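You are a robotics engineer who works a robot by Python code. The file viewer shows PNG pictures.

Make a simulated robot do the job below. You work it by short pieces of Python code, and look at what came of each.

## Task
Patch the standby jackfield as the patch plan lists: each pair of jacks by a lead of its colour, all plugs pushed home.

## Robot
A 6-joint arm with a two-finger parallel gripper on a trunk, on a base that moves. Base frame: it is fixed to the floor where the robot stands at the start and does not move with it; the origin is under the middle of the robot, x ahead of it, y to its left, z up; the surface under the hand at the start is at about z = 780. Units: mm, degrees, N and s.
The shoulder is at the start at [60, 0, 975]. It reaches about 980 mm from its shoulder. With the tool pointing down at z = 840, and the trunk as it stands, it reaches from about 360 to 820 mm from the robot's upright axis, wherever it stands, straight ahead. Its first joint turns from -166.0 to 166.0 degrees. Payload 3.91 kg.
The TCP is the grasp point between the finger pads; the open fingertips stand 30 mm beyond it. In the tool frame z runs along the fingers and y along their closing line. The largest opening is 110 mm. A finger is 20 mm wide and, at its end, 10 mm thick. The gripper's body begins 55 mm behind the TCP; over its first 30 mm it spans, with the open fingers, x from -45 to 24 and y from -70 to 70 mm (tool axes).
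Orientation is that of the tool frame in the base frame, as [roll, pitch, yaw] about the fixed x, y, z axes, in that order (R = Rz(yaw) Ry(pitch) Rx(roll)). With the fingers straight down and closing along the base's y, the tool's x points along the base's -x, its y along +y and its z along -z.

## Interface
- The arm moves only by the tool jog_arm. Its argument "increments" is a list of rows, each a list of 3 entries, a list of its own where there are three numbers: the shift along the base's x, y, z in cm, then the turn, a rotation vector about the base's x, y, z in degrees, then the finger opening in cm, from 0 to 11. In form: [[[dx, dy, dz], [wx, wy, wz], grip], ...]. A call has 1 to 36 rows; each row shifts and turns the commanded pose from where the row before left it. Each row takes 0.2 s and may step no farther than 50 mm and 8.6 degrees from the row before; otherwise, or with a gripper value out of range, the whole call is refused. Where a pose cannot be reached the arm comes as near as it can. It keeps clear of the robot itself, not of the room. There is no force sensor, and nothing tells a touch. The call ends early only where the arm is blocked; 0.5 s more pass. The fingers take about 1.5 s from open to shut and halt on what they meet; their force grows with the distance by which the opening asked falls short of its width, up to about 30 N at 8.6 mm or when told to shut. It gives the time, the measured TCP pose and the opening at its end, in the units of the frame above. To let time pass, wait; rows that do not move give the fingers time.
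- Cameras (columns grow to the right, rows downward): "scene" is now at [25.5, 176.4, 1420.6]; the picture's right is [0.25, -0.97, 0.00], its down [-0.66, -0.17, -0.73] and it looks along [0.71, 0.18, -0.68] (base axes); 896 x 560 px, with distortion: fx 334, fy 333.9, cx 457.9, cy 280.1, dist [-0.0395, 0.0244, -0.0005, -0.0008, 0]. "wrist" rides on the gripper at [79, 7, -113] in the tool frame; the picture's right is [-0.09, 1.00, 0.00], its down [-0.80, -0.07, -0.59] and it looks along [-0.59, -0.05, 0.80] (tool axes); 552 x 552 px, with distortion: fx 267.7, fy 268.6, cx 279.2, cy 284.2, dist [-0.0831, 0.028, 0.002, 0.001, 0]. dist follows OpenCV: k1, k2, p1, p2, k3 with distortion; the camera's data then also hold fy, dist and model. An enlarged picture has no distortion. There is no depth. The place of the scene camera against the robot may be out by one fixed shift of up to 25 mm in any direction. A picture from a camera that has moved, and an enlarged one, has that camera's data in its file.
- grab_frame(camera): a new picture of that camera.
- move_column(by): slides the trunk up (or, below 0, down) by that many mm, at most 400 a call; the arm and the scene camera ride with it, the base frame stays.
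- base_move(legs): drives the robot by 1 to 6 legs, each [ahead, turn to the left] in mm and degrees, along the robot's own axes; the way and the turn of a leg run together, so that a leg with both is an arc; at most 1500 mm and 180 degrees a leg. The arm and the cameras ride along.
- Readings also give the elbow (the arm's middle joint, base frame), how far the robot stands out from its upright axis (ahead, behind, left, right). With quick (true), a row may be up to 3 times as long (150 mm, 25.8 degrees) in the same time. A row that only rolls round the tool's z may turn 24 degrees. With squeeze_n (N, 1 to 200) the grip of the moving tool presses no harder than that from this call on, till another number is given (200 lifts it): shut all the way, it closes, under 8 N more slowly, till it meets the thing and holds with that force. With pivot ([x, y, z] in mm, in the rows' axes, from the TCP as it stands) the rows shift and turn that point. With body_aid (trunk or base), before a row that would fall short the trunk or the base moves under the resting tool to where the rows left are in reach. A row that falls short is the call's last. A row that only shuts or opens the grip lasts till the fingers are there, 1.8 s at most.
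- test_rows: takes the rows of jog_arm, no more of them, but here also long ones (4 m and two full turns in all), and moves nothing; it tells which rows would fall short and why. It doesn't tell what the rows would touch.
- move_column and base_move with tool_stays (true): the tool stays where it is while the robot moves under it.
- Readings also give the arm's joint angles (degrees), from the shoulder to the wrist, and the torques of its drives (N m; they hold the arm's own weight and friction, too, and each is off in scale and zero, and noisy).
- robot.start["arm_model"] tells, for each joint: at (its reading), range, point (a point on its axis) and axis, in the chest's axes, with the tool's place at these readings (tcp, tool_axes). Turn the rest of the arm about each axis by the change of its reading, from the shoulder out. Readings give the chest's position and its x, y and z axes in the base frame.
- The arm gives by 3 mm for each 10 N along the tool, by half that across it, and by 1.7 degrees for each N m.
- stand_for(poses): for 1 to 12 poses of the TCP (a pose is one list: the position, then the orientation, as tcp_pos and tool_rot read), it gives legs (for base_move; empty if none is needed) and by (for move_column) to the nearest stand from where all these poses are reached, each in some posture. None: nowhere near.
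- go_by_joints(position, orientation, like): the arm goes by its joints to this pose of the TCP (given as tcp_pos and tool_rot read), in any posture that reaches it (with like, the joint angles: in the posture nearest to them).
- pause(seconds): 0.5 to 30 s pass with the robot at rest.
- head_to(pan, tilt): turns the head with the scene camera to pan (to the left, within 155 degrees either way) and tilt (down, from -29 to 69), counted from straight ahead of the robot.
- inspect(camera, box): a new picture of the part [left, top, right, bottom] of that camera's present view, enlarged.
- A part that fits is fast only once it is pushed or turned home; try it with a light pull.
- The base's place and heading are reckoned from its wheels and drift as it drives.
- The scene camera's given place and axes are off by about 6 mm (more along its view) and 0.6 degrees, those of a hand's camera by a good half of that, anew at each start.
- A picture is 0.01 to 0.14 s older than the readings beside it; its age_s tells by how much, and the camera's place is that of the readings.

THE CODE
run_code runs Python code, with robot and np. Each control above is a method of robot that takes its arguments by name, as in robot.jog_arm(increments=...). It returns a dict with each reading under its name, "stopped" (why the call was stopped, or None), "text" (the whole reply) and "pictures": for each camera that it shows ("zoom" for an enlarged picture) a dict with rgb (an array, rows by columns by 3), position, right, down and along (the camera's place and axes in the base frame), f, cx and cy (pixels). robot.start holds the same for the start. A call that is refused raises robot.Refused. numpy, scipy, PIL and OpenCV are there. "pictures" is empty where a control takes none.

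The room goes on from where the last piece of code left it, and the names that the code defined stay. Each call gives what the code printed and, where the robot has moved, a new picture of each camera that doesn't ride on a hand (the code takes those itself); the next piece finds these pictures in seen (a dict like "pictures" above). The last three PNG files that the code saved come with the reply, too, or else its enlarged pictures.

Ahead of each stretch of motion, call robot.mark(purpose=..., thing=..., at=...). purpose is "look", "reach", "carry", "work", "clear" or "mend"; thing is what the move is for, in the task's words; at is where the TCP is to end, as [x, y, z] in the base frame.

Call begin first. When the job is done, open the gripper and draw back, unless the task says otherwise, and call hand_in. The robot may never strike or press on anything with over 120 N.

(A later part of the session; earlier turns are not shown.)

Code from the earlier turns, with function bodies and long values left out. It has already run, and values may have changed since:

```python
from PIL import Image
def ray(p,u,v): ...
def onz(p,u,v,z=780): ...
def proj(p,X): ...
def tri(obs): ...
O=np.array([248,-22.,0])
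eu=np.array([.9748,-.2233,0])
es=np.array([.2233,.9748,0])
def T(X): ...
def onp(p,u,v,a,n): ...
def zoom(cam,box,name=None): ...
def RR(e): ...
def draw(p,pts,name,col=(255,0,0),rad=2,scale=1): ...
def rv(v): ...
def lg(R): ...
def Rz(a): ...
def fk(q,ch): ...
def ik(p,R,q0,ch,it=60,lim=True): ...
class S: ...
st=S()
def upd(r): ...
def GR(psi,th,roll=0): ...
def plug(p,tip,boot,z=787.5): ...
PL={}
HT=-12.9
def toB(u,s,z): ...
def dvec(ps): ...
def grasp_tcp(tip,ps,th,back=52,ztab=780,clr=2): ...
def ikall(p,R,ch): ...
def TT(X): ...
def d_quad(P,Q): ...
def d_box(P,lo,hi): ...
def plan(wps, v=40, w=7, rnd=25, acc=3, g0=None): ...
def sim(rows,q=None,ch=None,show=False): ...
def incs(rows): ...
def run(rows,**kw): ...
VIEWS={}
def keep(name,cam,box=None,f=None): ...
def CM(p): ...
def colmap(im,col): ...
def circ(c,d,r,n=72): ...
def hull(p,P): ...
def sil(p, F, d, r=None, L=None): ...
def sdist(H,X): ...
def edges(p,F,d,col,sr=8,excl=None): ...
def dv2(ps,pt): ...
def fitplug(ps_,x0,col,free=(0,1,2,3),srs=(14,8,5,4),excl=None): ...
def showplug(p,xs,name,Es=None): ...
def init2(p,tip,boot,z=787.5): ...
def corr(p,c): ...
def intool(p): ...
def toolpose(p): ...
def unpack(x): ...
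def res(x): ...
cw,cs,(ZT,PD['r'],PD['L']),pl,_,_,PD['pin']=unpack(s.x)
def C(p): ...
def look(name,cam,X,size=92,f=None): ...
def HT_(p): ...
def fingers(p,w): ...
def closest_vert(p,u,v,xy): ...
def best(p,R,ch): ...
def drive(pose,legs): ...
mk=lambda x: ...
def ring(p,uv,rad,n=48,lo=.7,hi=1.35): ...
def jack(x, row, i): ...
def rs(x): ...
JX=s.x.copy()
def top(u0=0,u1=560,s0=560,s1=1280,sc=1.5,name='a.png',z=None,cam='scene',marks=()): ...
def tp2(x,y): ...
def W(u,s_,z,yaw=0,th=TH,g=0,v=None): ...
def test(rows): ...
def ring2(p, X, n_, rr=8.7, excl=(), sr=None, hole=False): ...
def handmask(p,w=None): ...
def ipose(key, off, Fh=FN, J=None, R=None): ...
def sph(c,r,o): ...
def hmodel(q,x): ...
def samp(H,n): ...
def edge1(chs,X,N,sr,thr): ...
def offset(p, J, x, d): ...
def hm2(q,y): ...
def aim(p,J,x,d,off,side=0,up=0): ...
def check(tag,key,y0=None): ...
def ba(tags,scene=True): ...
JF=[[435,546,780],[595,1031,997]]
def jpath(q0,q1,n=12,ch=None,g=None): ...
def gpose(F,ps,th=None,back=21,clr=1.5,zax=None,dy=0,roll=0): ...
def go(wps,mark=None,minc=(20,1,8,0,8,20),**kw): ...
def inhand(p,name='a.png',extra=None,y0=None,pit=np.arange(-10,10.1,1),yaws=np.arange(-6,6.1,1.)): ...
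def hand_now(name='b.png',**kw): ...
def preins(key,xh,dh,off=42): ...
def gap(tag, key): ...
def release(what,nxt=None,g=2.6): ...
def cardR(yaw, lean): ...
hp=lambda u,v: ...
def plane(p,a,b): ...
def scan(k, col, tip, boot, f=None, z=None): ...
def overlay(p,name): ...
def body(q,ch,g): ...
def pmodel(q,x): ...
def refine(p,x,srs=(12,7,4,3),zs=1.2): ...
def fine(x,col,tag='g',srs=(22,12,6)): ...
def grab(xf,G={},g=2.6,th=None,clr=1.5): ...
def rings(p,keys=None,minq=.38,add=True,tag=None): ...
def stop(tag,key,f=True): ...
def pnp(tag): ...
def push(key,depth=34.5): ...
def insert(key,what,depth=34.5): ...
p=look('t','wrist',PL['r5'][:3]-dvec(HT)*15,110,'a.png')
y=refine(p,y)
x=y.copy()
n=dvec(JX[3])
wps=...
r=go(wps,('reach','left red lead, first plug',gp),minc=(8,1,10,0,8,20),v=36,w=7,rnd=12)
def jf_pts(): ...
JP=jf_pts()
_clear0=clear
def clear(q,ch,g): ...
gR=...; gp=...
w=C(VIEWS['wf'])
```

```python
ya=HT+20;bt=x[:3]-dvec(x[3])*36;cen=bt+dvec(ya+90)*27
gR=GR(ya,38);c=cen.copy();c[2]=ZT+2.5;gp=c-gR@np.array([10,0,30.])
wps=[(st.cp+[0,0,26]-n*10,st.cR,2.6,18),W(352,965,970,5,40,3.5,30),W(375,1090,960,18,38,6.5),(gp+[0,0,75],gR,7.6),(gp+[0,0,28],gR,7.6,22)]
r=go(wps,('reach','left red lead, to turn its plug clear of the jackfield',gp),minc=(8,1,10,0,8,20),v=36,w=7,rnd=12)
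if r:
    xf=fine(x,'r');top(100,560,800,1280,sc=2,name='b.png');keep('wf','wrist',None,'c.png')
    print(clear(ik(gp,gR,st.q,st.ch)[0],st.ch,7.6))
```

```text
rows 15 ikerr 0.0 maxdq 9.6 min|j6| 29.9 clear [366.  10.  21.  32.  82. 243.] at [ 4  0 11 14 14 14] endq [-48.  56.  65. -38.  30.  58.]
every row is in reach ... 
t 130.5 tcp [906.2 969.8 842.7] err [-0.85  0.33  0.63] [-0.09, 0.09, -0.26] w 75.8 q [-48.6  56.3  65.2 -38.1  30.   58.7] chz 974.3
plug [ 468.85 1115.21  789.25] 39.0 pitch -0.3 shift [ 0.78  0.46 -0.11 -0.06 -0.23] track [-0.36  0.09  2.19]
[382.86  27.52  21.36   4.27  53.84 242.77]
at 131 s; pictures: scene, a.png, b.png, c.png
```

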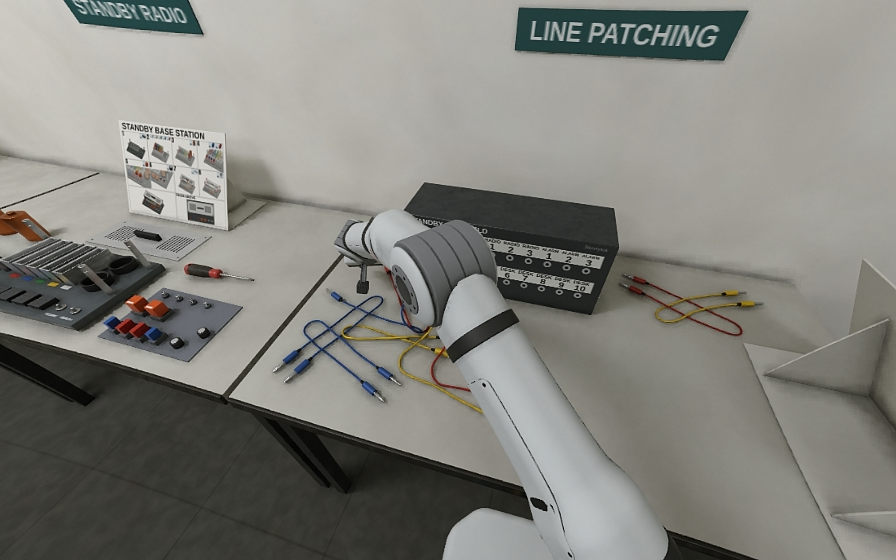

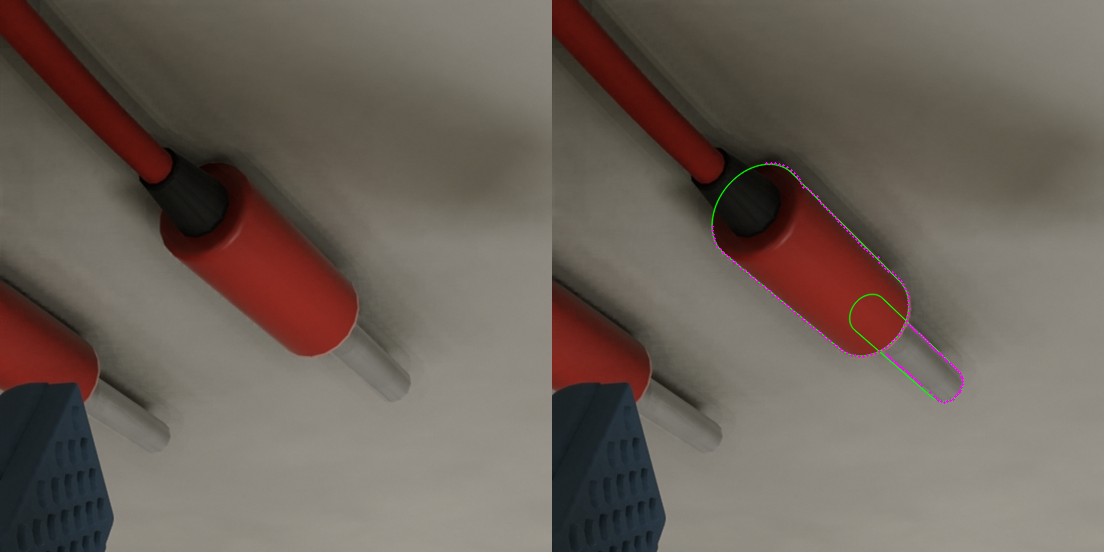

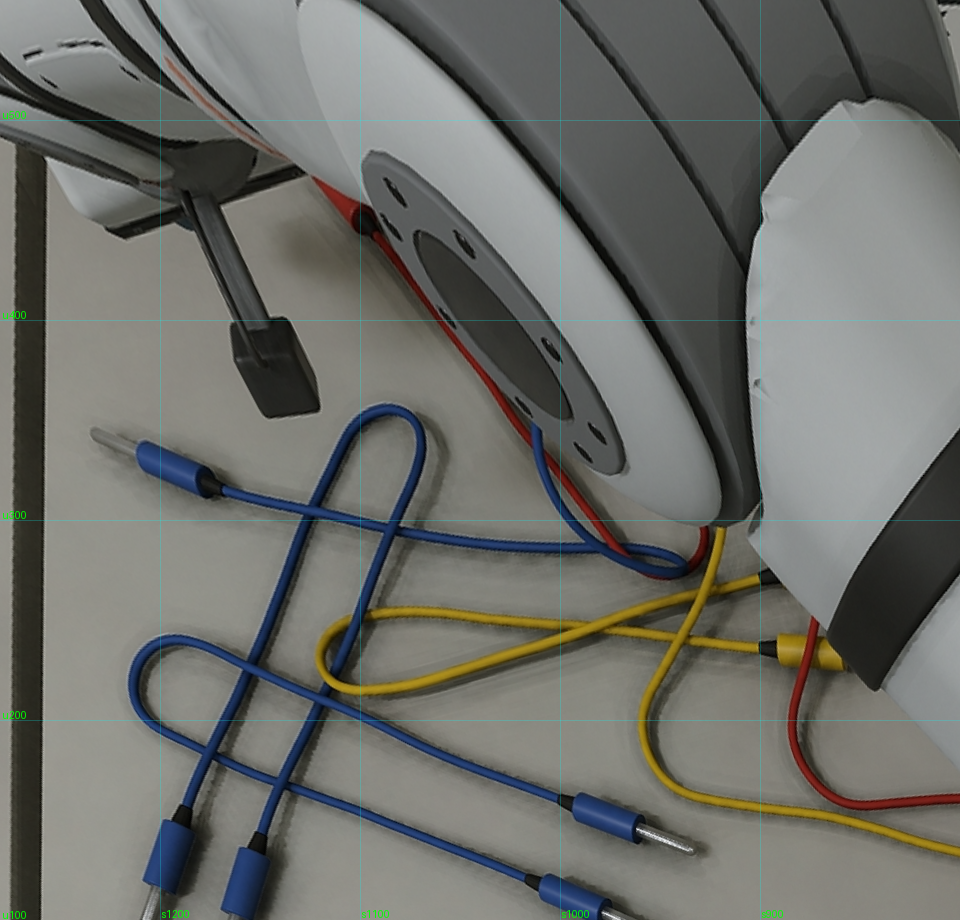

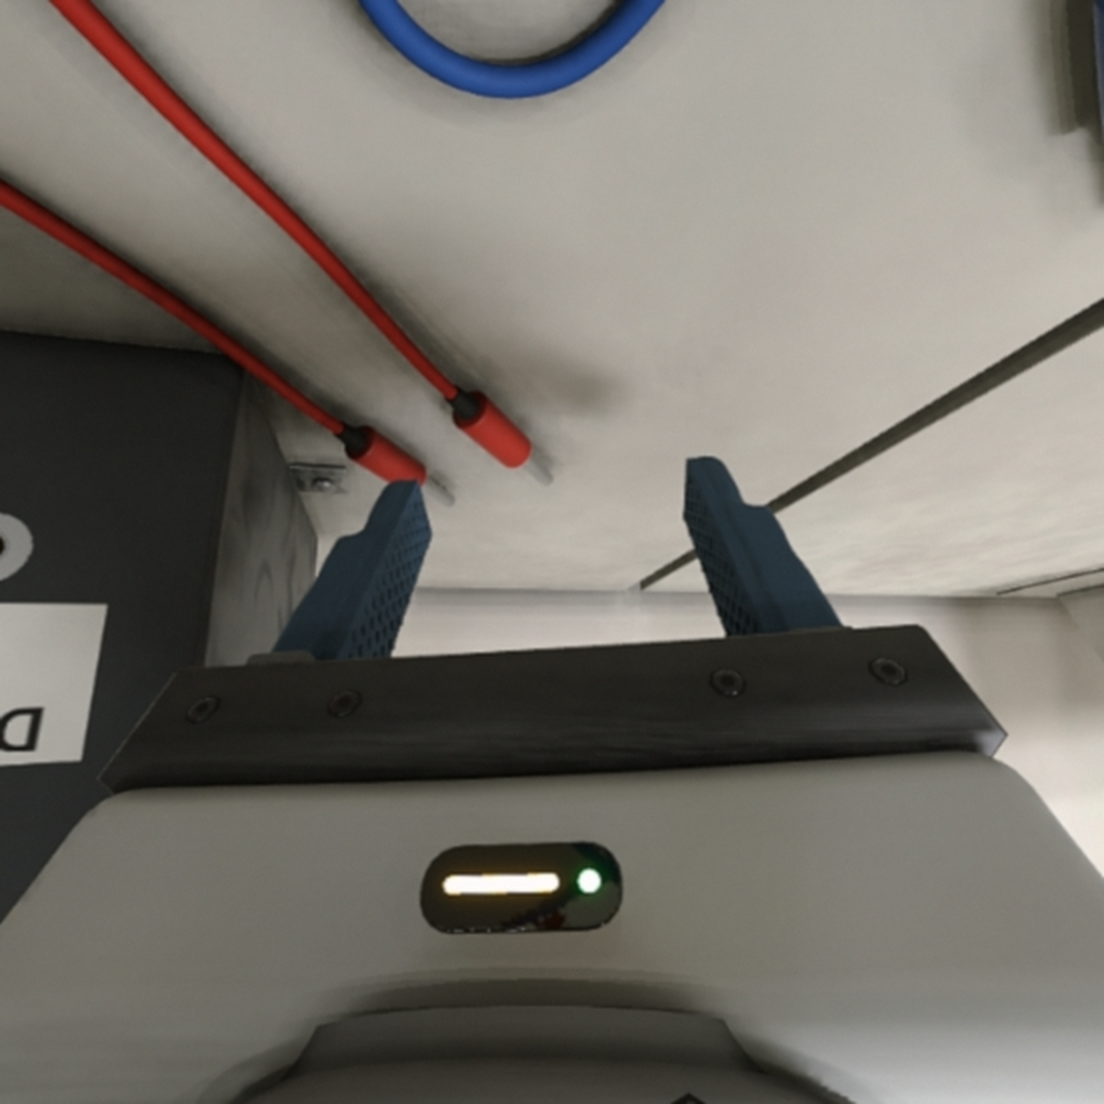

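```python
e=st.err*[1,1,.5]
rows=plan([(gp-e,gR,7.6)],v=14);pz_=rows[-1][0];rows+=[(pz_,gR,g) for g in(6.6,5.5,4.4,3.3,2.4,2.4)]
r=run(rows);p=look('t','wrist',x[:3]-dvec(x[3])*10+es*12,120,'a.png')
```

```text
t 133.9 tcp [906.6 969.1 812.9] err [-0.81 -0.29 -0.08] [-0.17, 0.08, -0.22] w 23.9 q [-48.6  58.6  65.3 -41.   28.2  61.9] chz 974.2
at 134 s; pictures: scene, a.png
```

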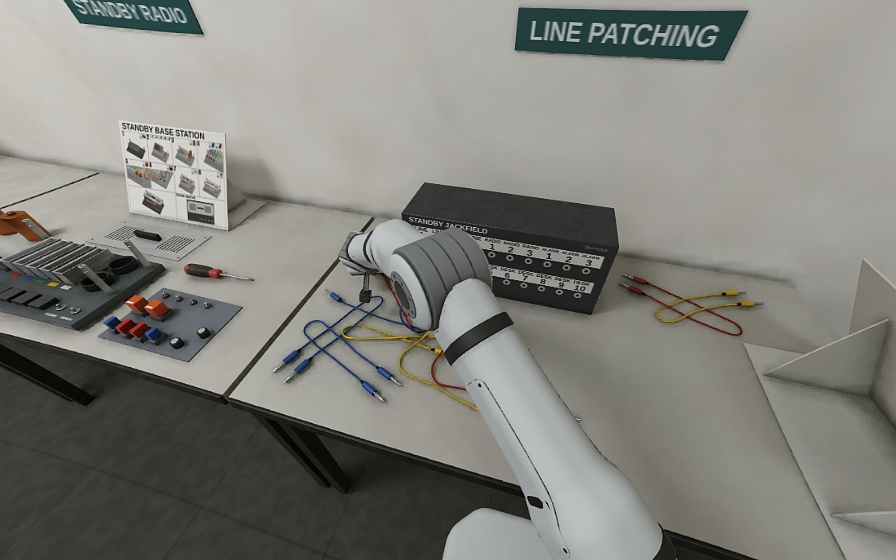

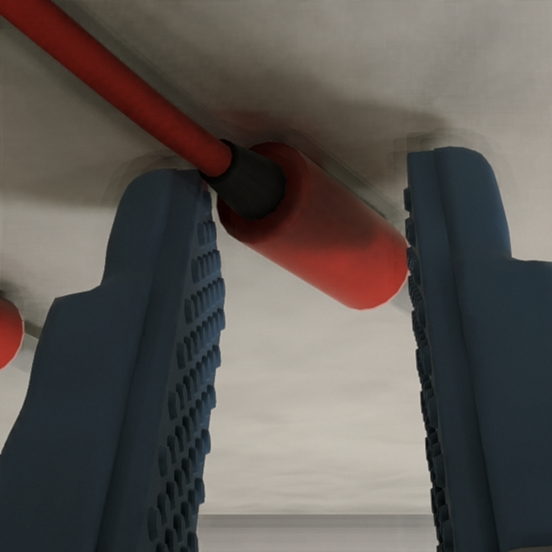

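```python
q=C(p);B=onz(q,252,193,ZT+7.2);Fr=onz(q,366,264,ZT+7.2);d=(Fr-B);print(np.linalg.norm(d));d/=np.linalg.norm(d)
x2=np.r_[B+d*31,np.degrees(np.arctan2(d[1],d[0])),0];y,E,m=fitplug([q],x2,'r',free=(0,1,3),srs=(16,9,5),excl=[handmask(p)[:2]]);y=refine(p,y,srs=(7,4));print(T(y[:3]),y[3]-HT,y[4])
for th in(38,):
    for dy,ro in((0,0),(0,-3),(-4,0),(-4,-3)):
        gp,gR=gpose(y[:3],y[3],th,dy=dy,roll=ro,zax=ZT+6.7);q_=best(gp,gR,st.ch);print(th,dy,ro,q_.round(0),clear(q_,st.ch,2.6).round(0))
```

```text
30.159589440875713
[ 451.83 1131.39  789.5 ] 41.66935465455358 -2.366936218380471
38 0 0 [-44.  57.  69.  -8.  16.  11.] [377.  41.   3.   3.  53. 242.]
38 0 -3 [-45.  57.  69. -18.  17.  18.] [378.  43.   6.   3.  53. 242.]
38 -4 0 [-45.  57.  69. -18.  17.  24.] [378.  42.   7.   3.  53. 242.]
38 -4 -3 [-46.  57.  68. -26.  19.  30.] [379.  44.  10.   3.  53. 243.]
at 134 s; pictures: a.png
```

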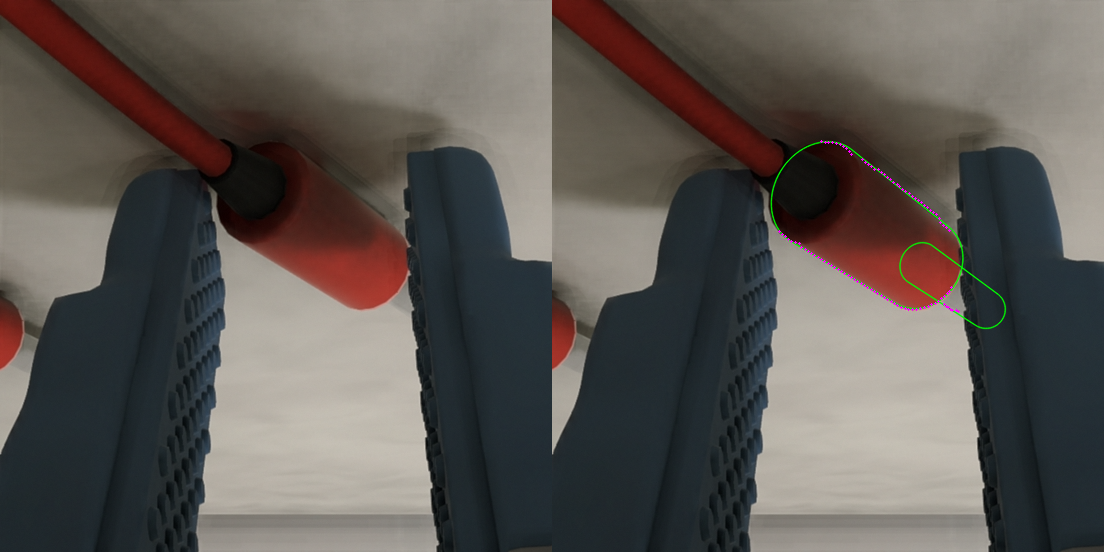

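```python
tp,tR=toolpose(p);st.err=tp-st.cp;G=dict(dy=-3.5,roll=-3)
gp,gR=gpose(y[:3],y[3],zax=min(y[2]-.3,ZT+6.7+st.err[2]+.5),**G)
rows=plan([(gp-st.err,gR,2.6)],v=10,w=5);sim(rows);r=run(rows+[(rows[-1][0],rows[-1][1],0.0)])
xh,dh=hand_now()
```

```text
rows 7 ikerr 0.0 maxdq [0.68 0.32 0.68 4.01 2.19 7.73] lim [115.4   59.39  63.3  123.    86.8  110.1 ] min|j6| 18.9
  end q [-45.59  57.45  67.85 -24.48  18.86  28.36]  clear card,jf_f,jf_b,tab_f,tab_b,wall [379.31  44.17   9.86   2.46  52.47 242.09]
t 136.4 tcp [912.2 967.8 814.6] err [-0.87  0.64  1.17] [-0.2, 0.05, -0.13] w 12.7 q [-45.7  57.3  67.9 -24.9  19.2  28.8] chz 974.2
hand [-0.41  0.23 -0.56  0.32  2.69]
at 136 s; pictures: scene, b.png
```

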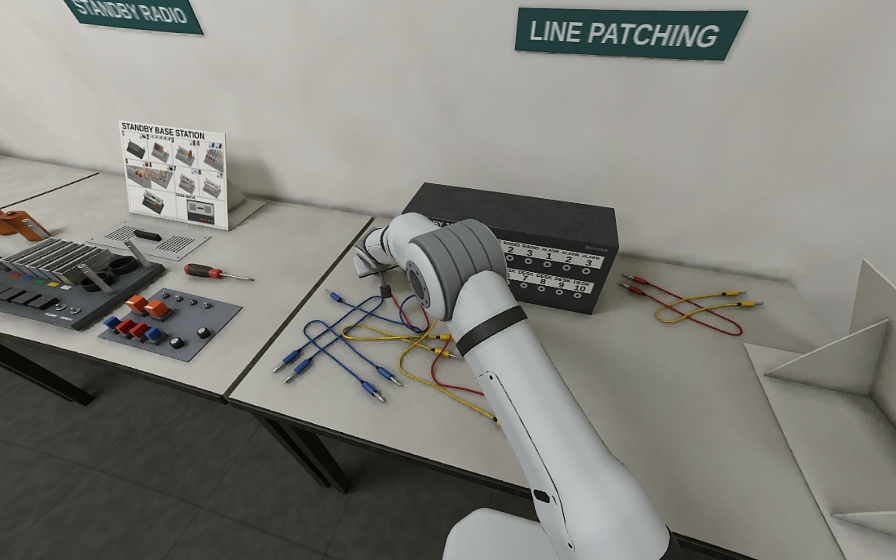

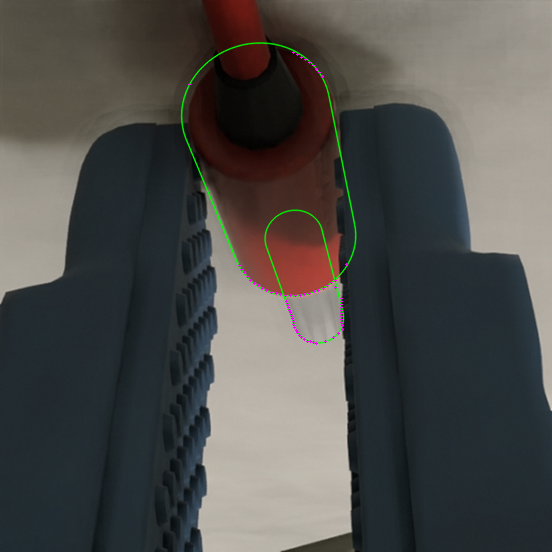

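```python
wps=[(st.cp+[0,0,20]+es*8-eu*8,st.cR,0,16),W(392,1160,885,36,38,0,26),W(380,1150,1020,36,48,0,30),W(378,1135,1140,36,62,0,28),W(380,1130,1225,36,72,0,22)]
r=go(wps,('carry','left red lead to DESK 1',ipose(('L',1),-29.5)[0]),minc=(8,1,8,0,8,20),v=32,w=7,rnd=12)
if r: top(100,560,800,1280,sc=2,name='a.png');keep('t','scene',[290,90,520,400],'b.png')
```

```text
rows 19 ikerr 0.0 maxdq 4.0 min|j6| 18.3 clear [368.  60.  14.  11.  60. 253.] at [18  0  0  0  0  0] endq [-51.  29.  70. -58.  18.  62.]
every row is in reach ... 
t 140.7 tcp [ 870.   995.1 1227.2] err [-0.75  0.43  2.2 ] [0.12, -0.06, -0.21] w 12.7 q [-51.1  28.5  70.3 -58.6  18.5  62.6] chz 974.2
at 141 s; pictures: scene, a.png, b.png
```

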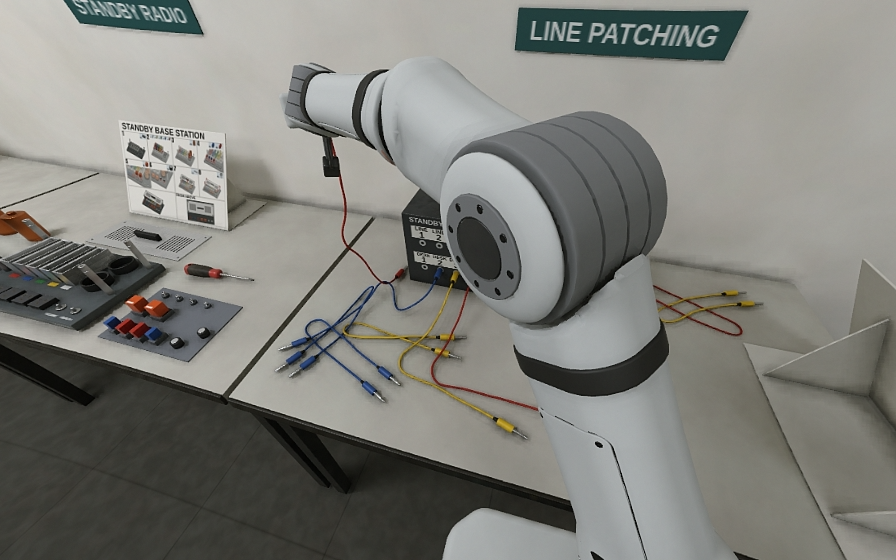

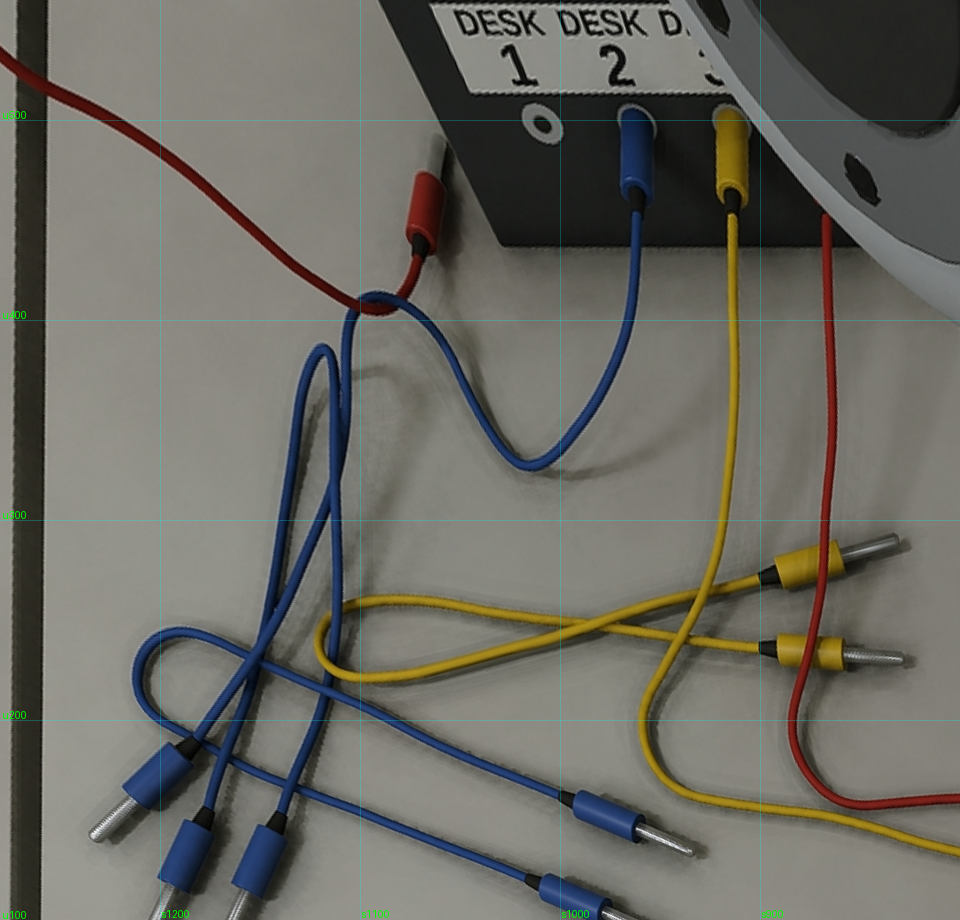

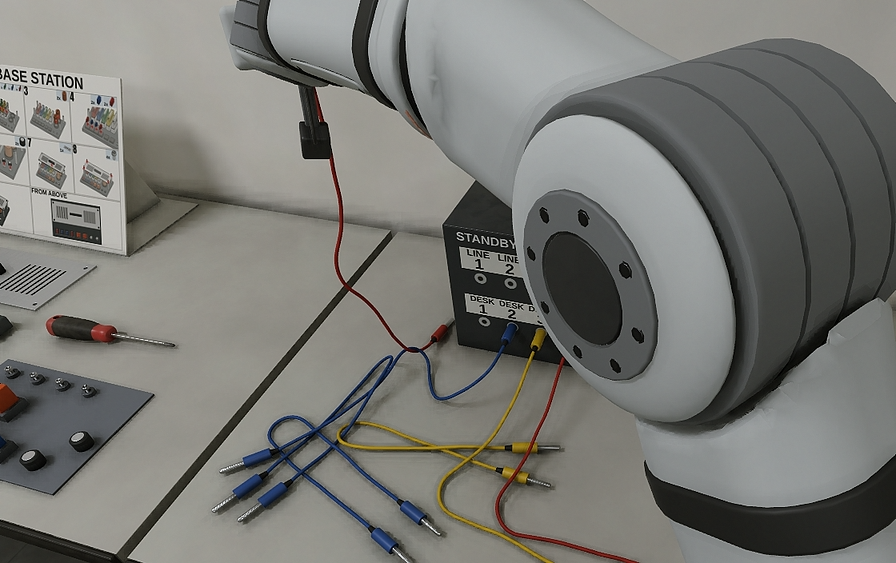

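```python
def column(by,**kw):
    p0=st.p.copy();z0=st.ch[0][2];r=robot.move_column(by=by,**kw);upd(r)
    if not kw.get('tool_stays'): st.cp=st.cp+[0,0,st.ch[0][2]-z0]
    print('t',r['t'],r['stopped'],'chz',st.ch[0][2],'tcp-cp',st.p-st.cp);return r
column(165);top(100,560,800,1280,sc=2,name='a.png');keep('t','scene',[290,130,520,440],'b.png');
```

```text
t 143.5 None chz 1138.2 tcp-cp [-1.35 -0.37  0.7 ]
at 146 s; pictures: scene, a.png, b.png
```

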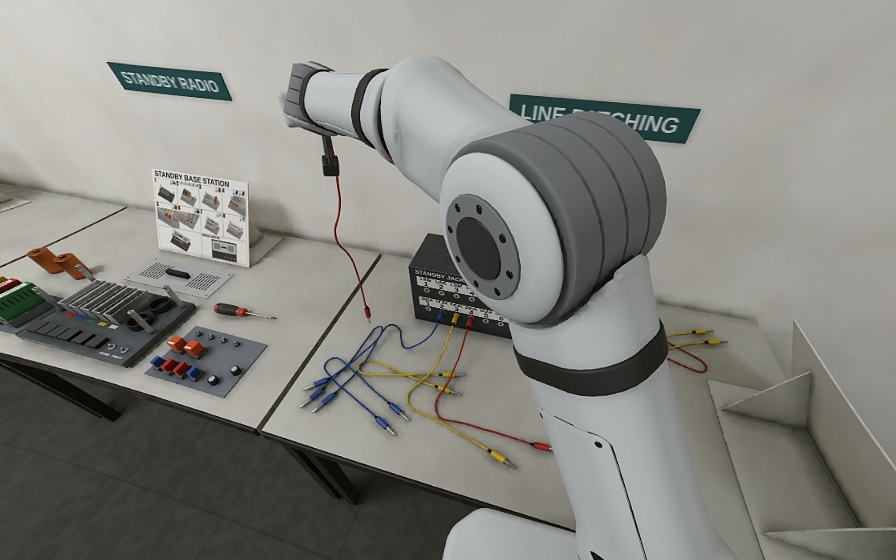

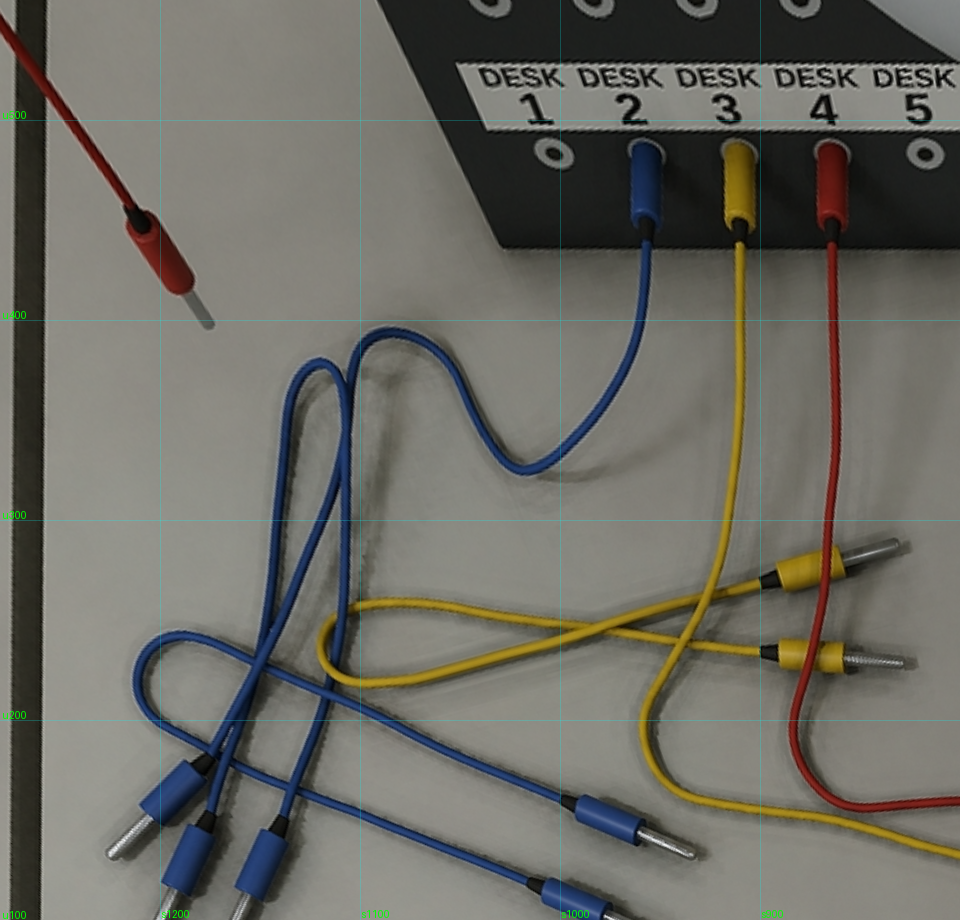

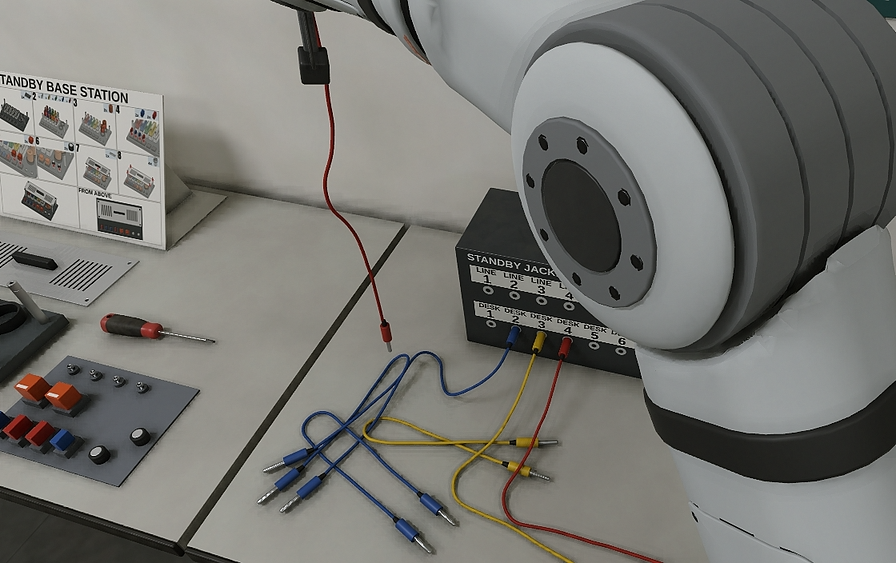

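```python
xh,dh=hand_now()
p_,R_=preins(('L',1),xh,dh)
wps=[W(440,1170,1375,36,74,0,20),W(478,1190,1345,36,76,0,14),W(476,1190,1325,34,75,0,14),W(415,1172,1255,28,68,0,24),W(335,1150,1155,20,58,0,28),W(295,1080,1070,10,48,0,28),W(305,1005,985,3,40,0,28),(p_+[0,0,25]-dvec(HT)*14,R_,0,24),(p_,R_,0,20)]
r=go(wps,None,v=32,rnd=10)
if r: check('r1',('L',1));top(100,560,800,1280,sc=2,name='b.png');keep('wf','wrist',None,'c.png')
```

```text
hand [-0.49  0.29 -0.45  0.32  2.5 ]
rows 33 ikerr 0.0 maxdq 8.5 min|j6| 17.8 clear [394.  76. 100.  56. 104. 198.] at [ 0 32 32 32 32  8] endq [-51.  56.  95. -82.  31. 129.]
every row is in reach ... 
t 157.3 tcp [789.8 862.6 867.8] err [-1.54 -0.81  2.33] [0.12, -0.11, 0.13] w 12.7 q [-50.9  55.6  95.3 -82.5  30.7 129.3] chz 1138.2
pnp [ 0.53 -0.26 -0.08  0.11 -0.03  0.03] 0.42 4 hand [-0.59  0.44 -0.33  0.28  2.22] tip off [-43.08  -0.57   2.47] dir [-0.27  0.09]
at 157 s; pictures: scene, a.png, b.png, c.png
```

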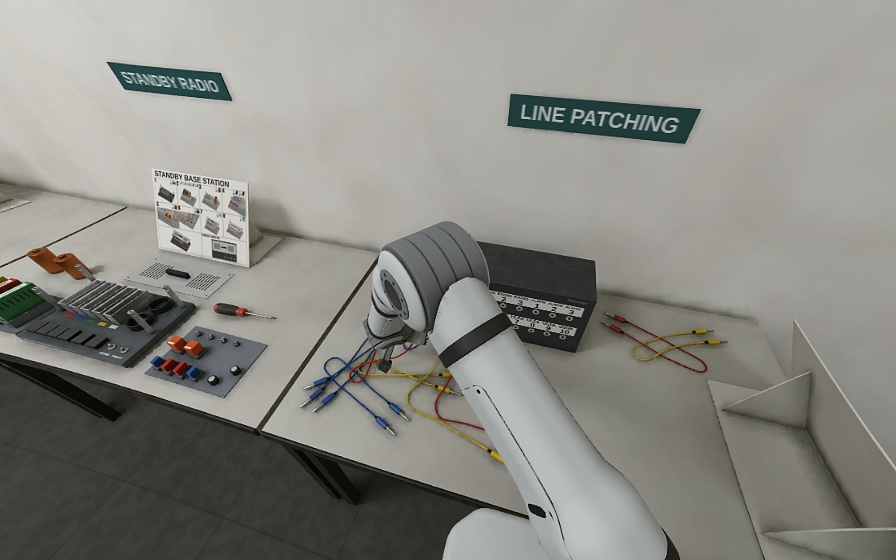

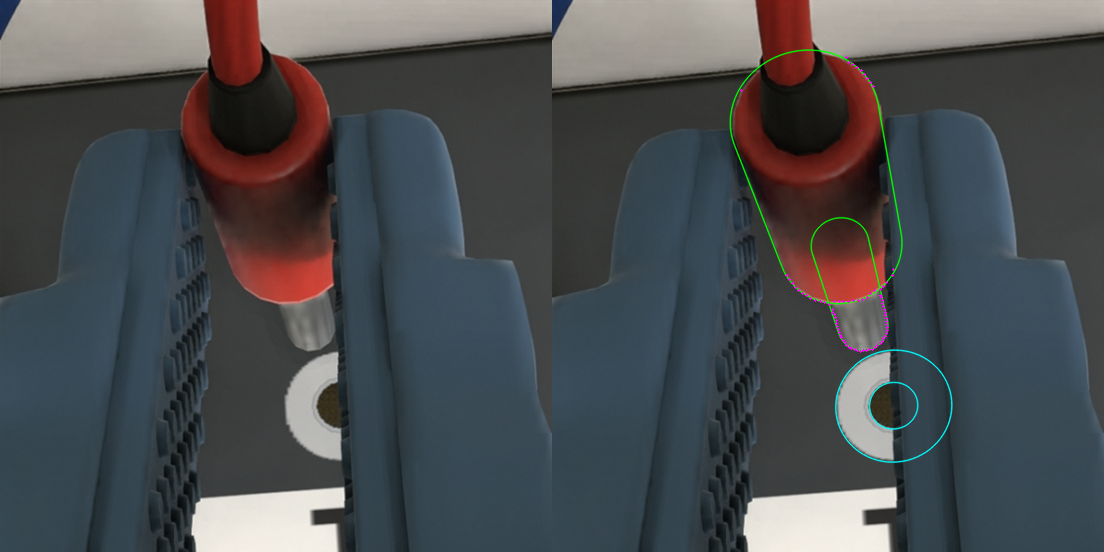

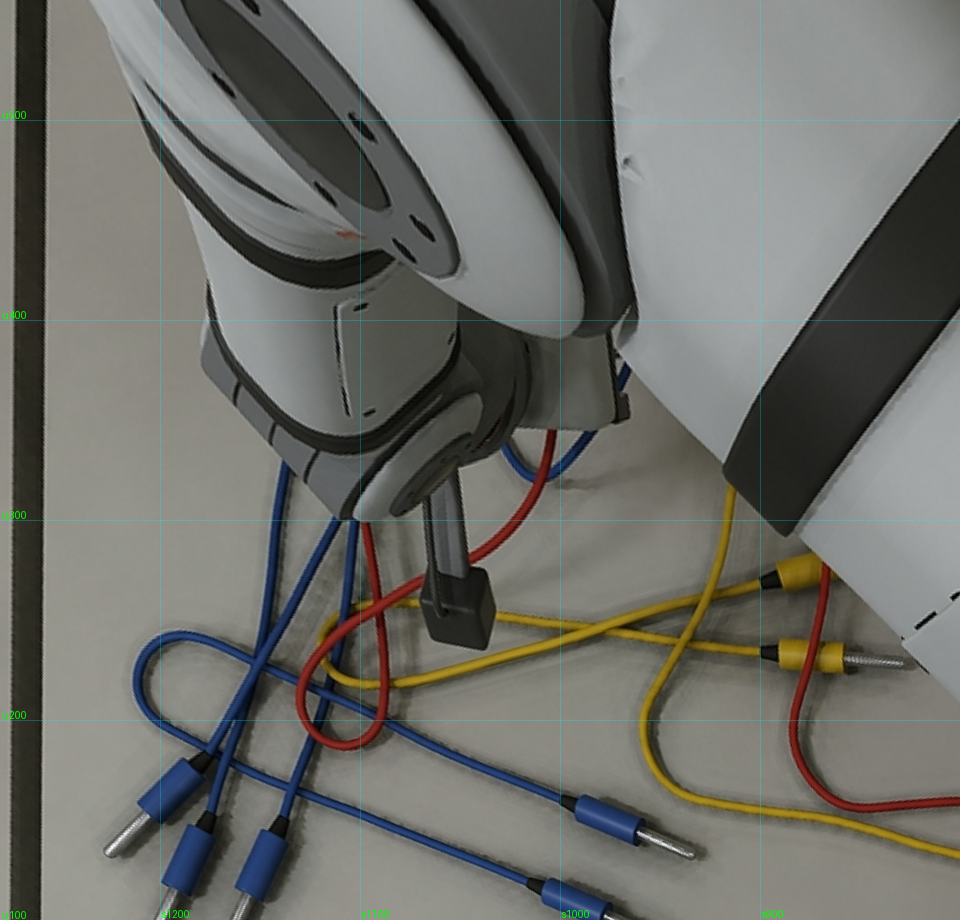

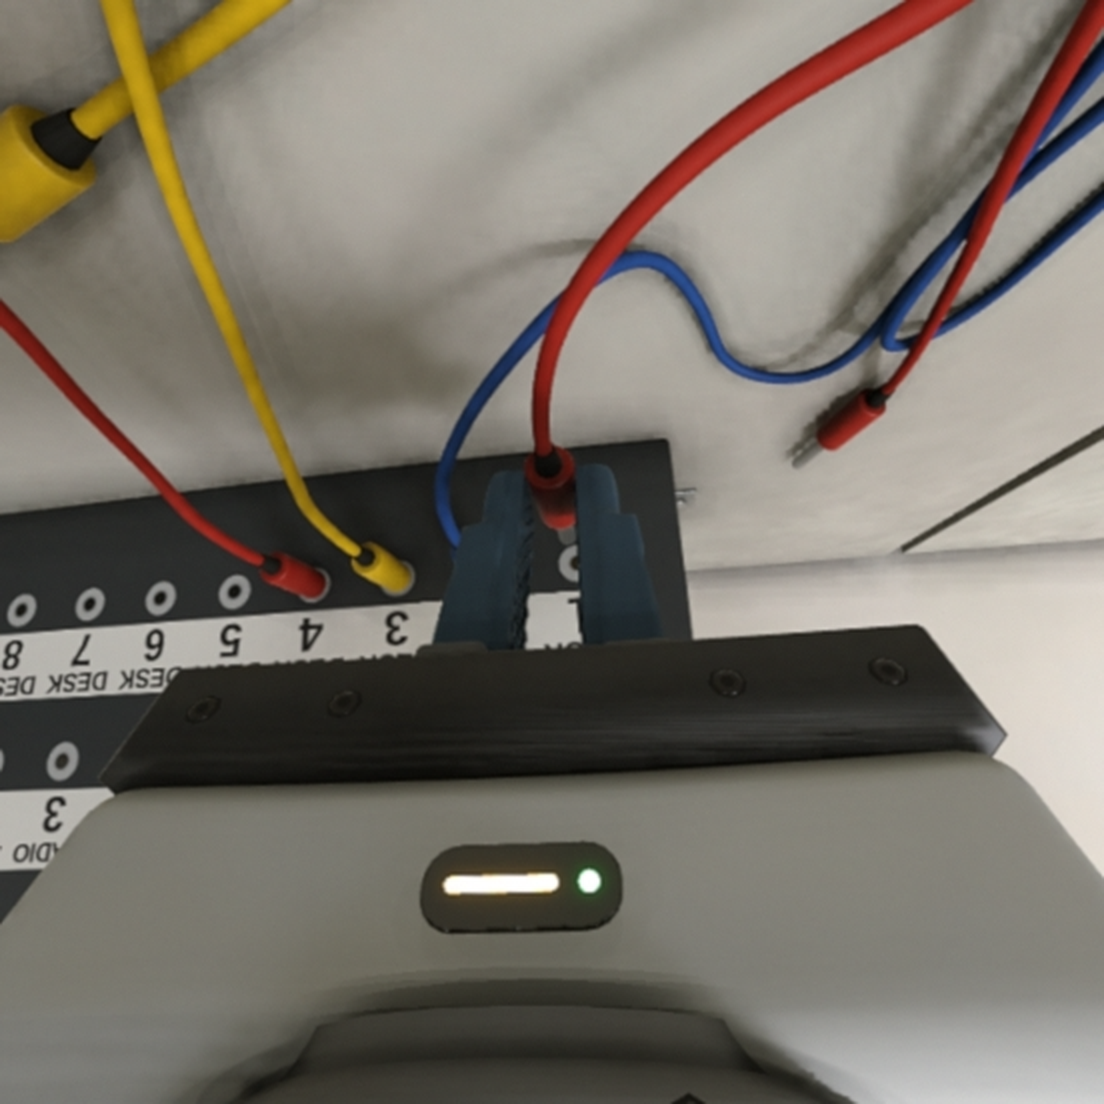

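```python
if insert(('L',1),'red plug in DESK 1') and st.gap<1.2 and st.lag<11:
    release('red plug in DESK 1');print(gap('g1',('L',1)))
    keep('wf','wrist',None,'b.png')
```

```text
t 158.9 tcp [828.1 855.2 864.8] err [-1.89  0.5   1.7 ] [0.1, -0.2, -0.14] w 12.7 q [-47.9  58.1  89.6 -79.   29.8 122.2] chz 1138.3
pnp [ 0.42  0.5  -0.08  0.06 -0.02 -0.04] 0.46 4 hand [-0.67  0.42 -0.29  0.31  2.25] tip off [-4.96  0.76  0.32] dir [-0.15  0.05]
stopped None lag 11.8 F 31.2 -1.3 -14.9 gap 0.6 2 w 12.7
at 160 s; pictures: scene, a.png
```

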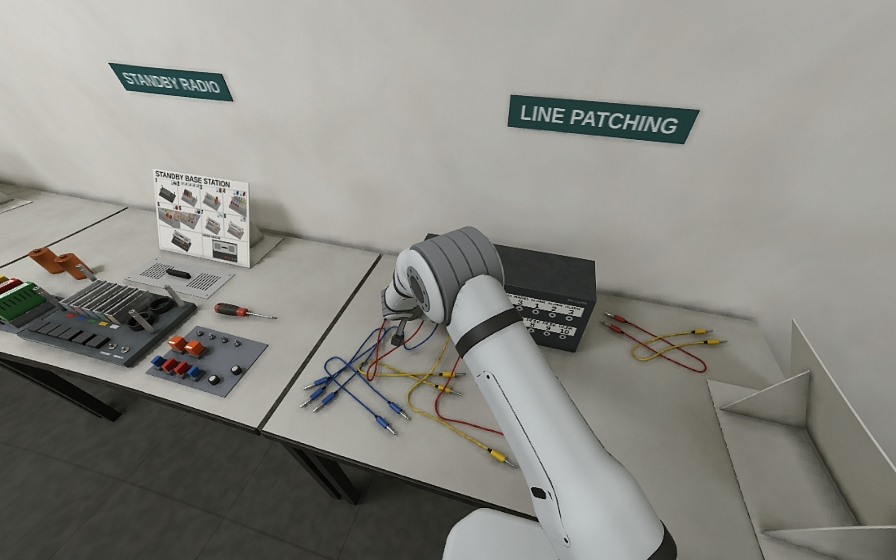

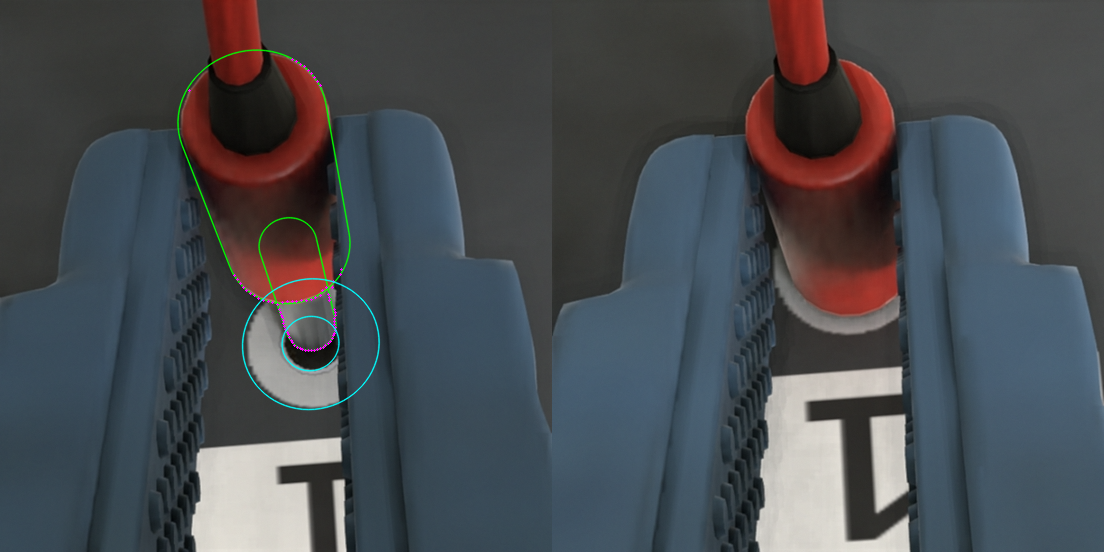

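```python
release('red plug in DESK 1');print(gap('g1',('L',1)));Image.fromarray(st.ps[0]['rgb']).save('a.png')
keep('wf','wrist',None,'b.png')
for h in(1138,975,875,800):
    ch=(np.r_[st.ch[0][:2],h],st.ch[1]);print(h)
    for k in('rL4','b4','b2','y4','r4'):
        gp,gR=gpose(PL[k][:3],PL[k][3]);q=best(gp,gR,ch);print('  ',k,None if q is None else q.round(0))
    for k in(('U',1),('U',4),('U',7),('U',10),('L',5),('L',7),('L',9),('L',10)):
        print('  ',k,best(*ipose(k,42),ch).round(0),best(*ipose(k,-30),ch).round(0))
```

```text
(np.float64(0.3144176981543211), 2)
1138
   rL4 [ -35.   53.  129.  -59.   36. -176.]
   b4 [-57.  71.  68.  -7.  78. 173.]
   b2 [ -54.   76.   57.   40.   67. -131.]
   y4 [ 22.  81.  45. -50.  39.  87.]
   r4 [  22.   74.   61.   50.   53. -120.]
   ('U', 1) [-50.  47.  98. -73.  30. 116.] [-45.  52.  87. -66.  29. 102.]
   ('U', 4) [ -41.   39.  117. -102.   25.  139.] [-35.  43. 106. -93.  22. 124.]
   ('U', 7) [ -26.   34.  130. -136.   25.  162.] [ -22.   38.  119. -130.   19.  150.]
   ('U', 10) [  -8.   31.  137. -168.   27.  176.] [  -6.   36.  125. -166.   19.  172.]
   ('L', 5) [ -36.   48.  120. -128.   29.  164.] [ -31.   51.  109. -122.   23.  152.]
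   ('L', 7) [ -26.   46.  128. -147.   32.  174.] [ -22.   49.  116. -144.   25.  166.]
   ('L', 9) [ -14.   45.  133. -163.   36.  179.] [ -12.   47.  121. -162.   27.  174.]
   ('L', 10) [  -8.   45.  134. -171.   37.  180.] [  -6.   47.  123. -170.   28.  177.]
975
   rL4 [-35.  27. 135. -41.  50. 161.]
   b4 [-57.  54.  74.  -7.  89. 172.]
   b2 [ -54.   59.   64.   37.   74. -124.]
   y4 [ 22.  64.  54. -43.  45.  78.]
   r4 [  22.   58.   68.   45.   60. -111.]
   ('U', 1) [-50.  32.  95. -50.  39.  88.] [-45.  38.  84. -45.  39.  78.]
   ('U', 4) [-41.  21. 114. -59.  29.  91.] [-35.  27. 103. -52.  28.  79.]
   ('U', 7) [-26.  12. 127. -69.  18.  91.] [-22.  20. 115. -57.  17.  75.]
   ('U', 10) [ -8.   7. 133. -74.   6.  81.] [ -6.  16. 122. -43.   7.  48.]
   ('L', 5) [-36.  26. 122. -88.  22. 119.] [-31.  32. 111. -77.  20. 104.]
   ('L', 7) [ -26.   22.  130. -109.   18.  133.] [-22.  28. 118. -96.  14. 115.]
   ('L', 9) [ -14.   19.  135. -138.   14.  151.] [ -12.   25.  123. -124.   10.  135.]
   ('L', 10) [  -8.   18.  137. -155.   13.  163.] [  -6.   24.  125. -145.    8.  152.]
875
   rL4 [-35.  12. 133. -35.  63. 148.]
   b4 [-57.  47.  72.  -7.  98. 171.]
   b2 [ -54.   52.   61.   36.   82. -119.]
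   y4 [ 22.  58.  51. -38.  52.  70.]
   r4 [  22.   50.   66.   42.   67. -103.]
   ('U', 1) [-50.  26.  88. -40.  48.  75.] [-45.  33.  77. -37.  49.  66.]
   ('U', 4) [-41.  13. 107. -42.  38.  71.] [-35.  21.  96. -37.  37.  62.]
   ('U', 7) [-26.   3. 119. -38.  28.  57.] [-22.  12. 108. -32.  28.  48.]
   ('U', 10) [ -8.  -2. 126. -17.  20.  23.] [ -6.   7. 114. -13.  21.  18.]
   ('L', 5) [-36.  15. 117. -57.  27.  85.] [-31.  22. 107. -49.  26.  73.]
   ('L', 7) [-26.  10. 125. -60.  20.  81.] [-22.  18. 114. -50.  19.  67.]
   ('L', 9) [-14.   6. 131. -56.  12.  68.] [-12.  14. 119. -41.  12.  51.]
   ('L', 10) [ -8.   5. 132. -45.   8.  52.] [ -6.  13. 120. -29.  10.  34.]
800
   rL4 [-35.   4. 129. -32.  74. 141.]
   b4 [-57.  43.  68.  -7. 107. 170.]
   b2 [ -54.   49.   56.   36.   89. -113.]
   y4 [ 22.  55.  44. -34.  60.  63.]
   r4 [ 22.  47.  61.  40.  74. -97.]
   ('U', 1) [-50.  23.  80. -35.  57.  67.] [-45.  31.  68. -32.  57.  58.]
   ('U', 4) [-41.  10.  99. -35.  47.  61.] [-35.  18.  88. -31.  46.  53.]
   ('U', 7) [-26.  -1. 111. -28.  38.  45.] [-22.   8. 101. -24.  38.  38.]
   ('U', 10) [ -8.  -6. 117. -11.  32.  16.] [ -6.   4. 107.  -9.  32.  13.]
   ('L', 5) [-36.  10. 112. -42.  34.  68.] [-31.  17. 101. -37.  34.  59.]
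   ('L', 7) [-26.   4. 120. -38.  28.  58.] [-22.  12. 109. -33.  27.  49.]
   ('L', 9) [-14.  -1. 125. -27.  22.  38.] [-12.   8. 113. -22.  22.  31.]
   ('L', 10) [ -8.  -2. 126. -17.  19.  23.] [ -6.   7. 115. -13.  21.  18.]
at 162 s; pictures: scene, a.png, b.png
```

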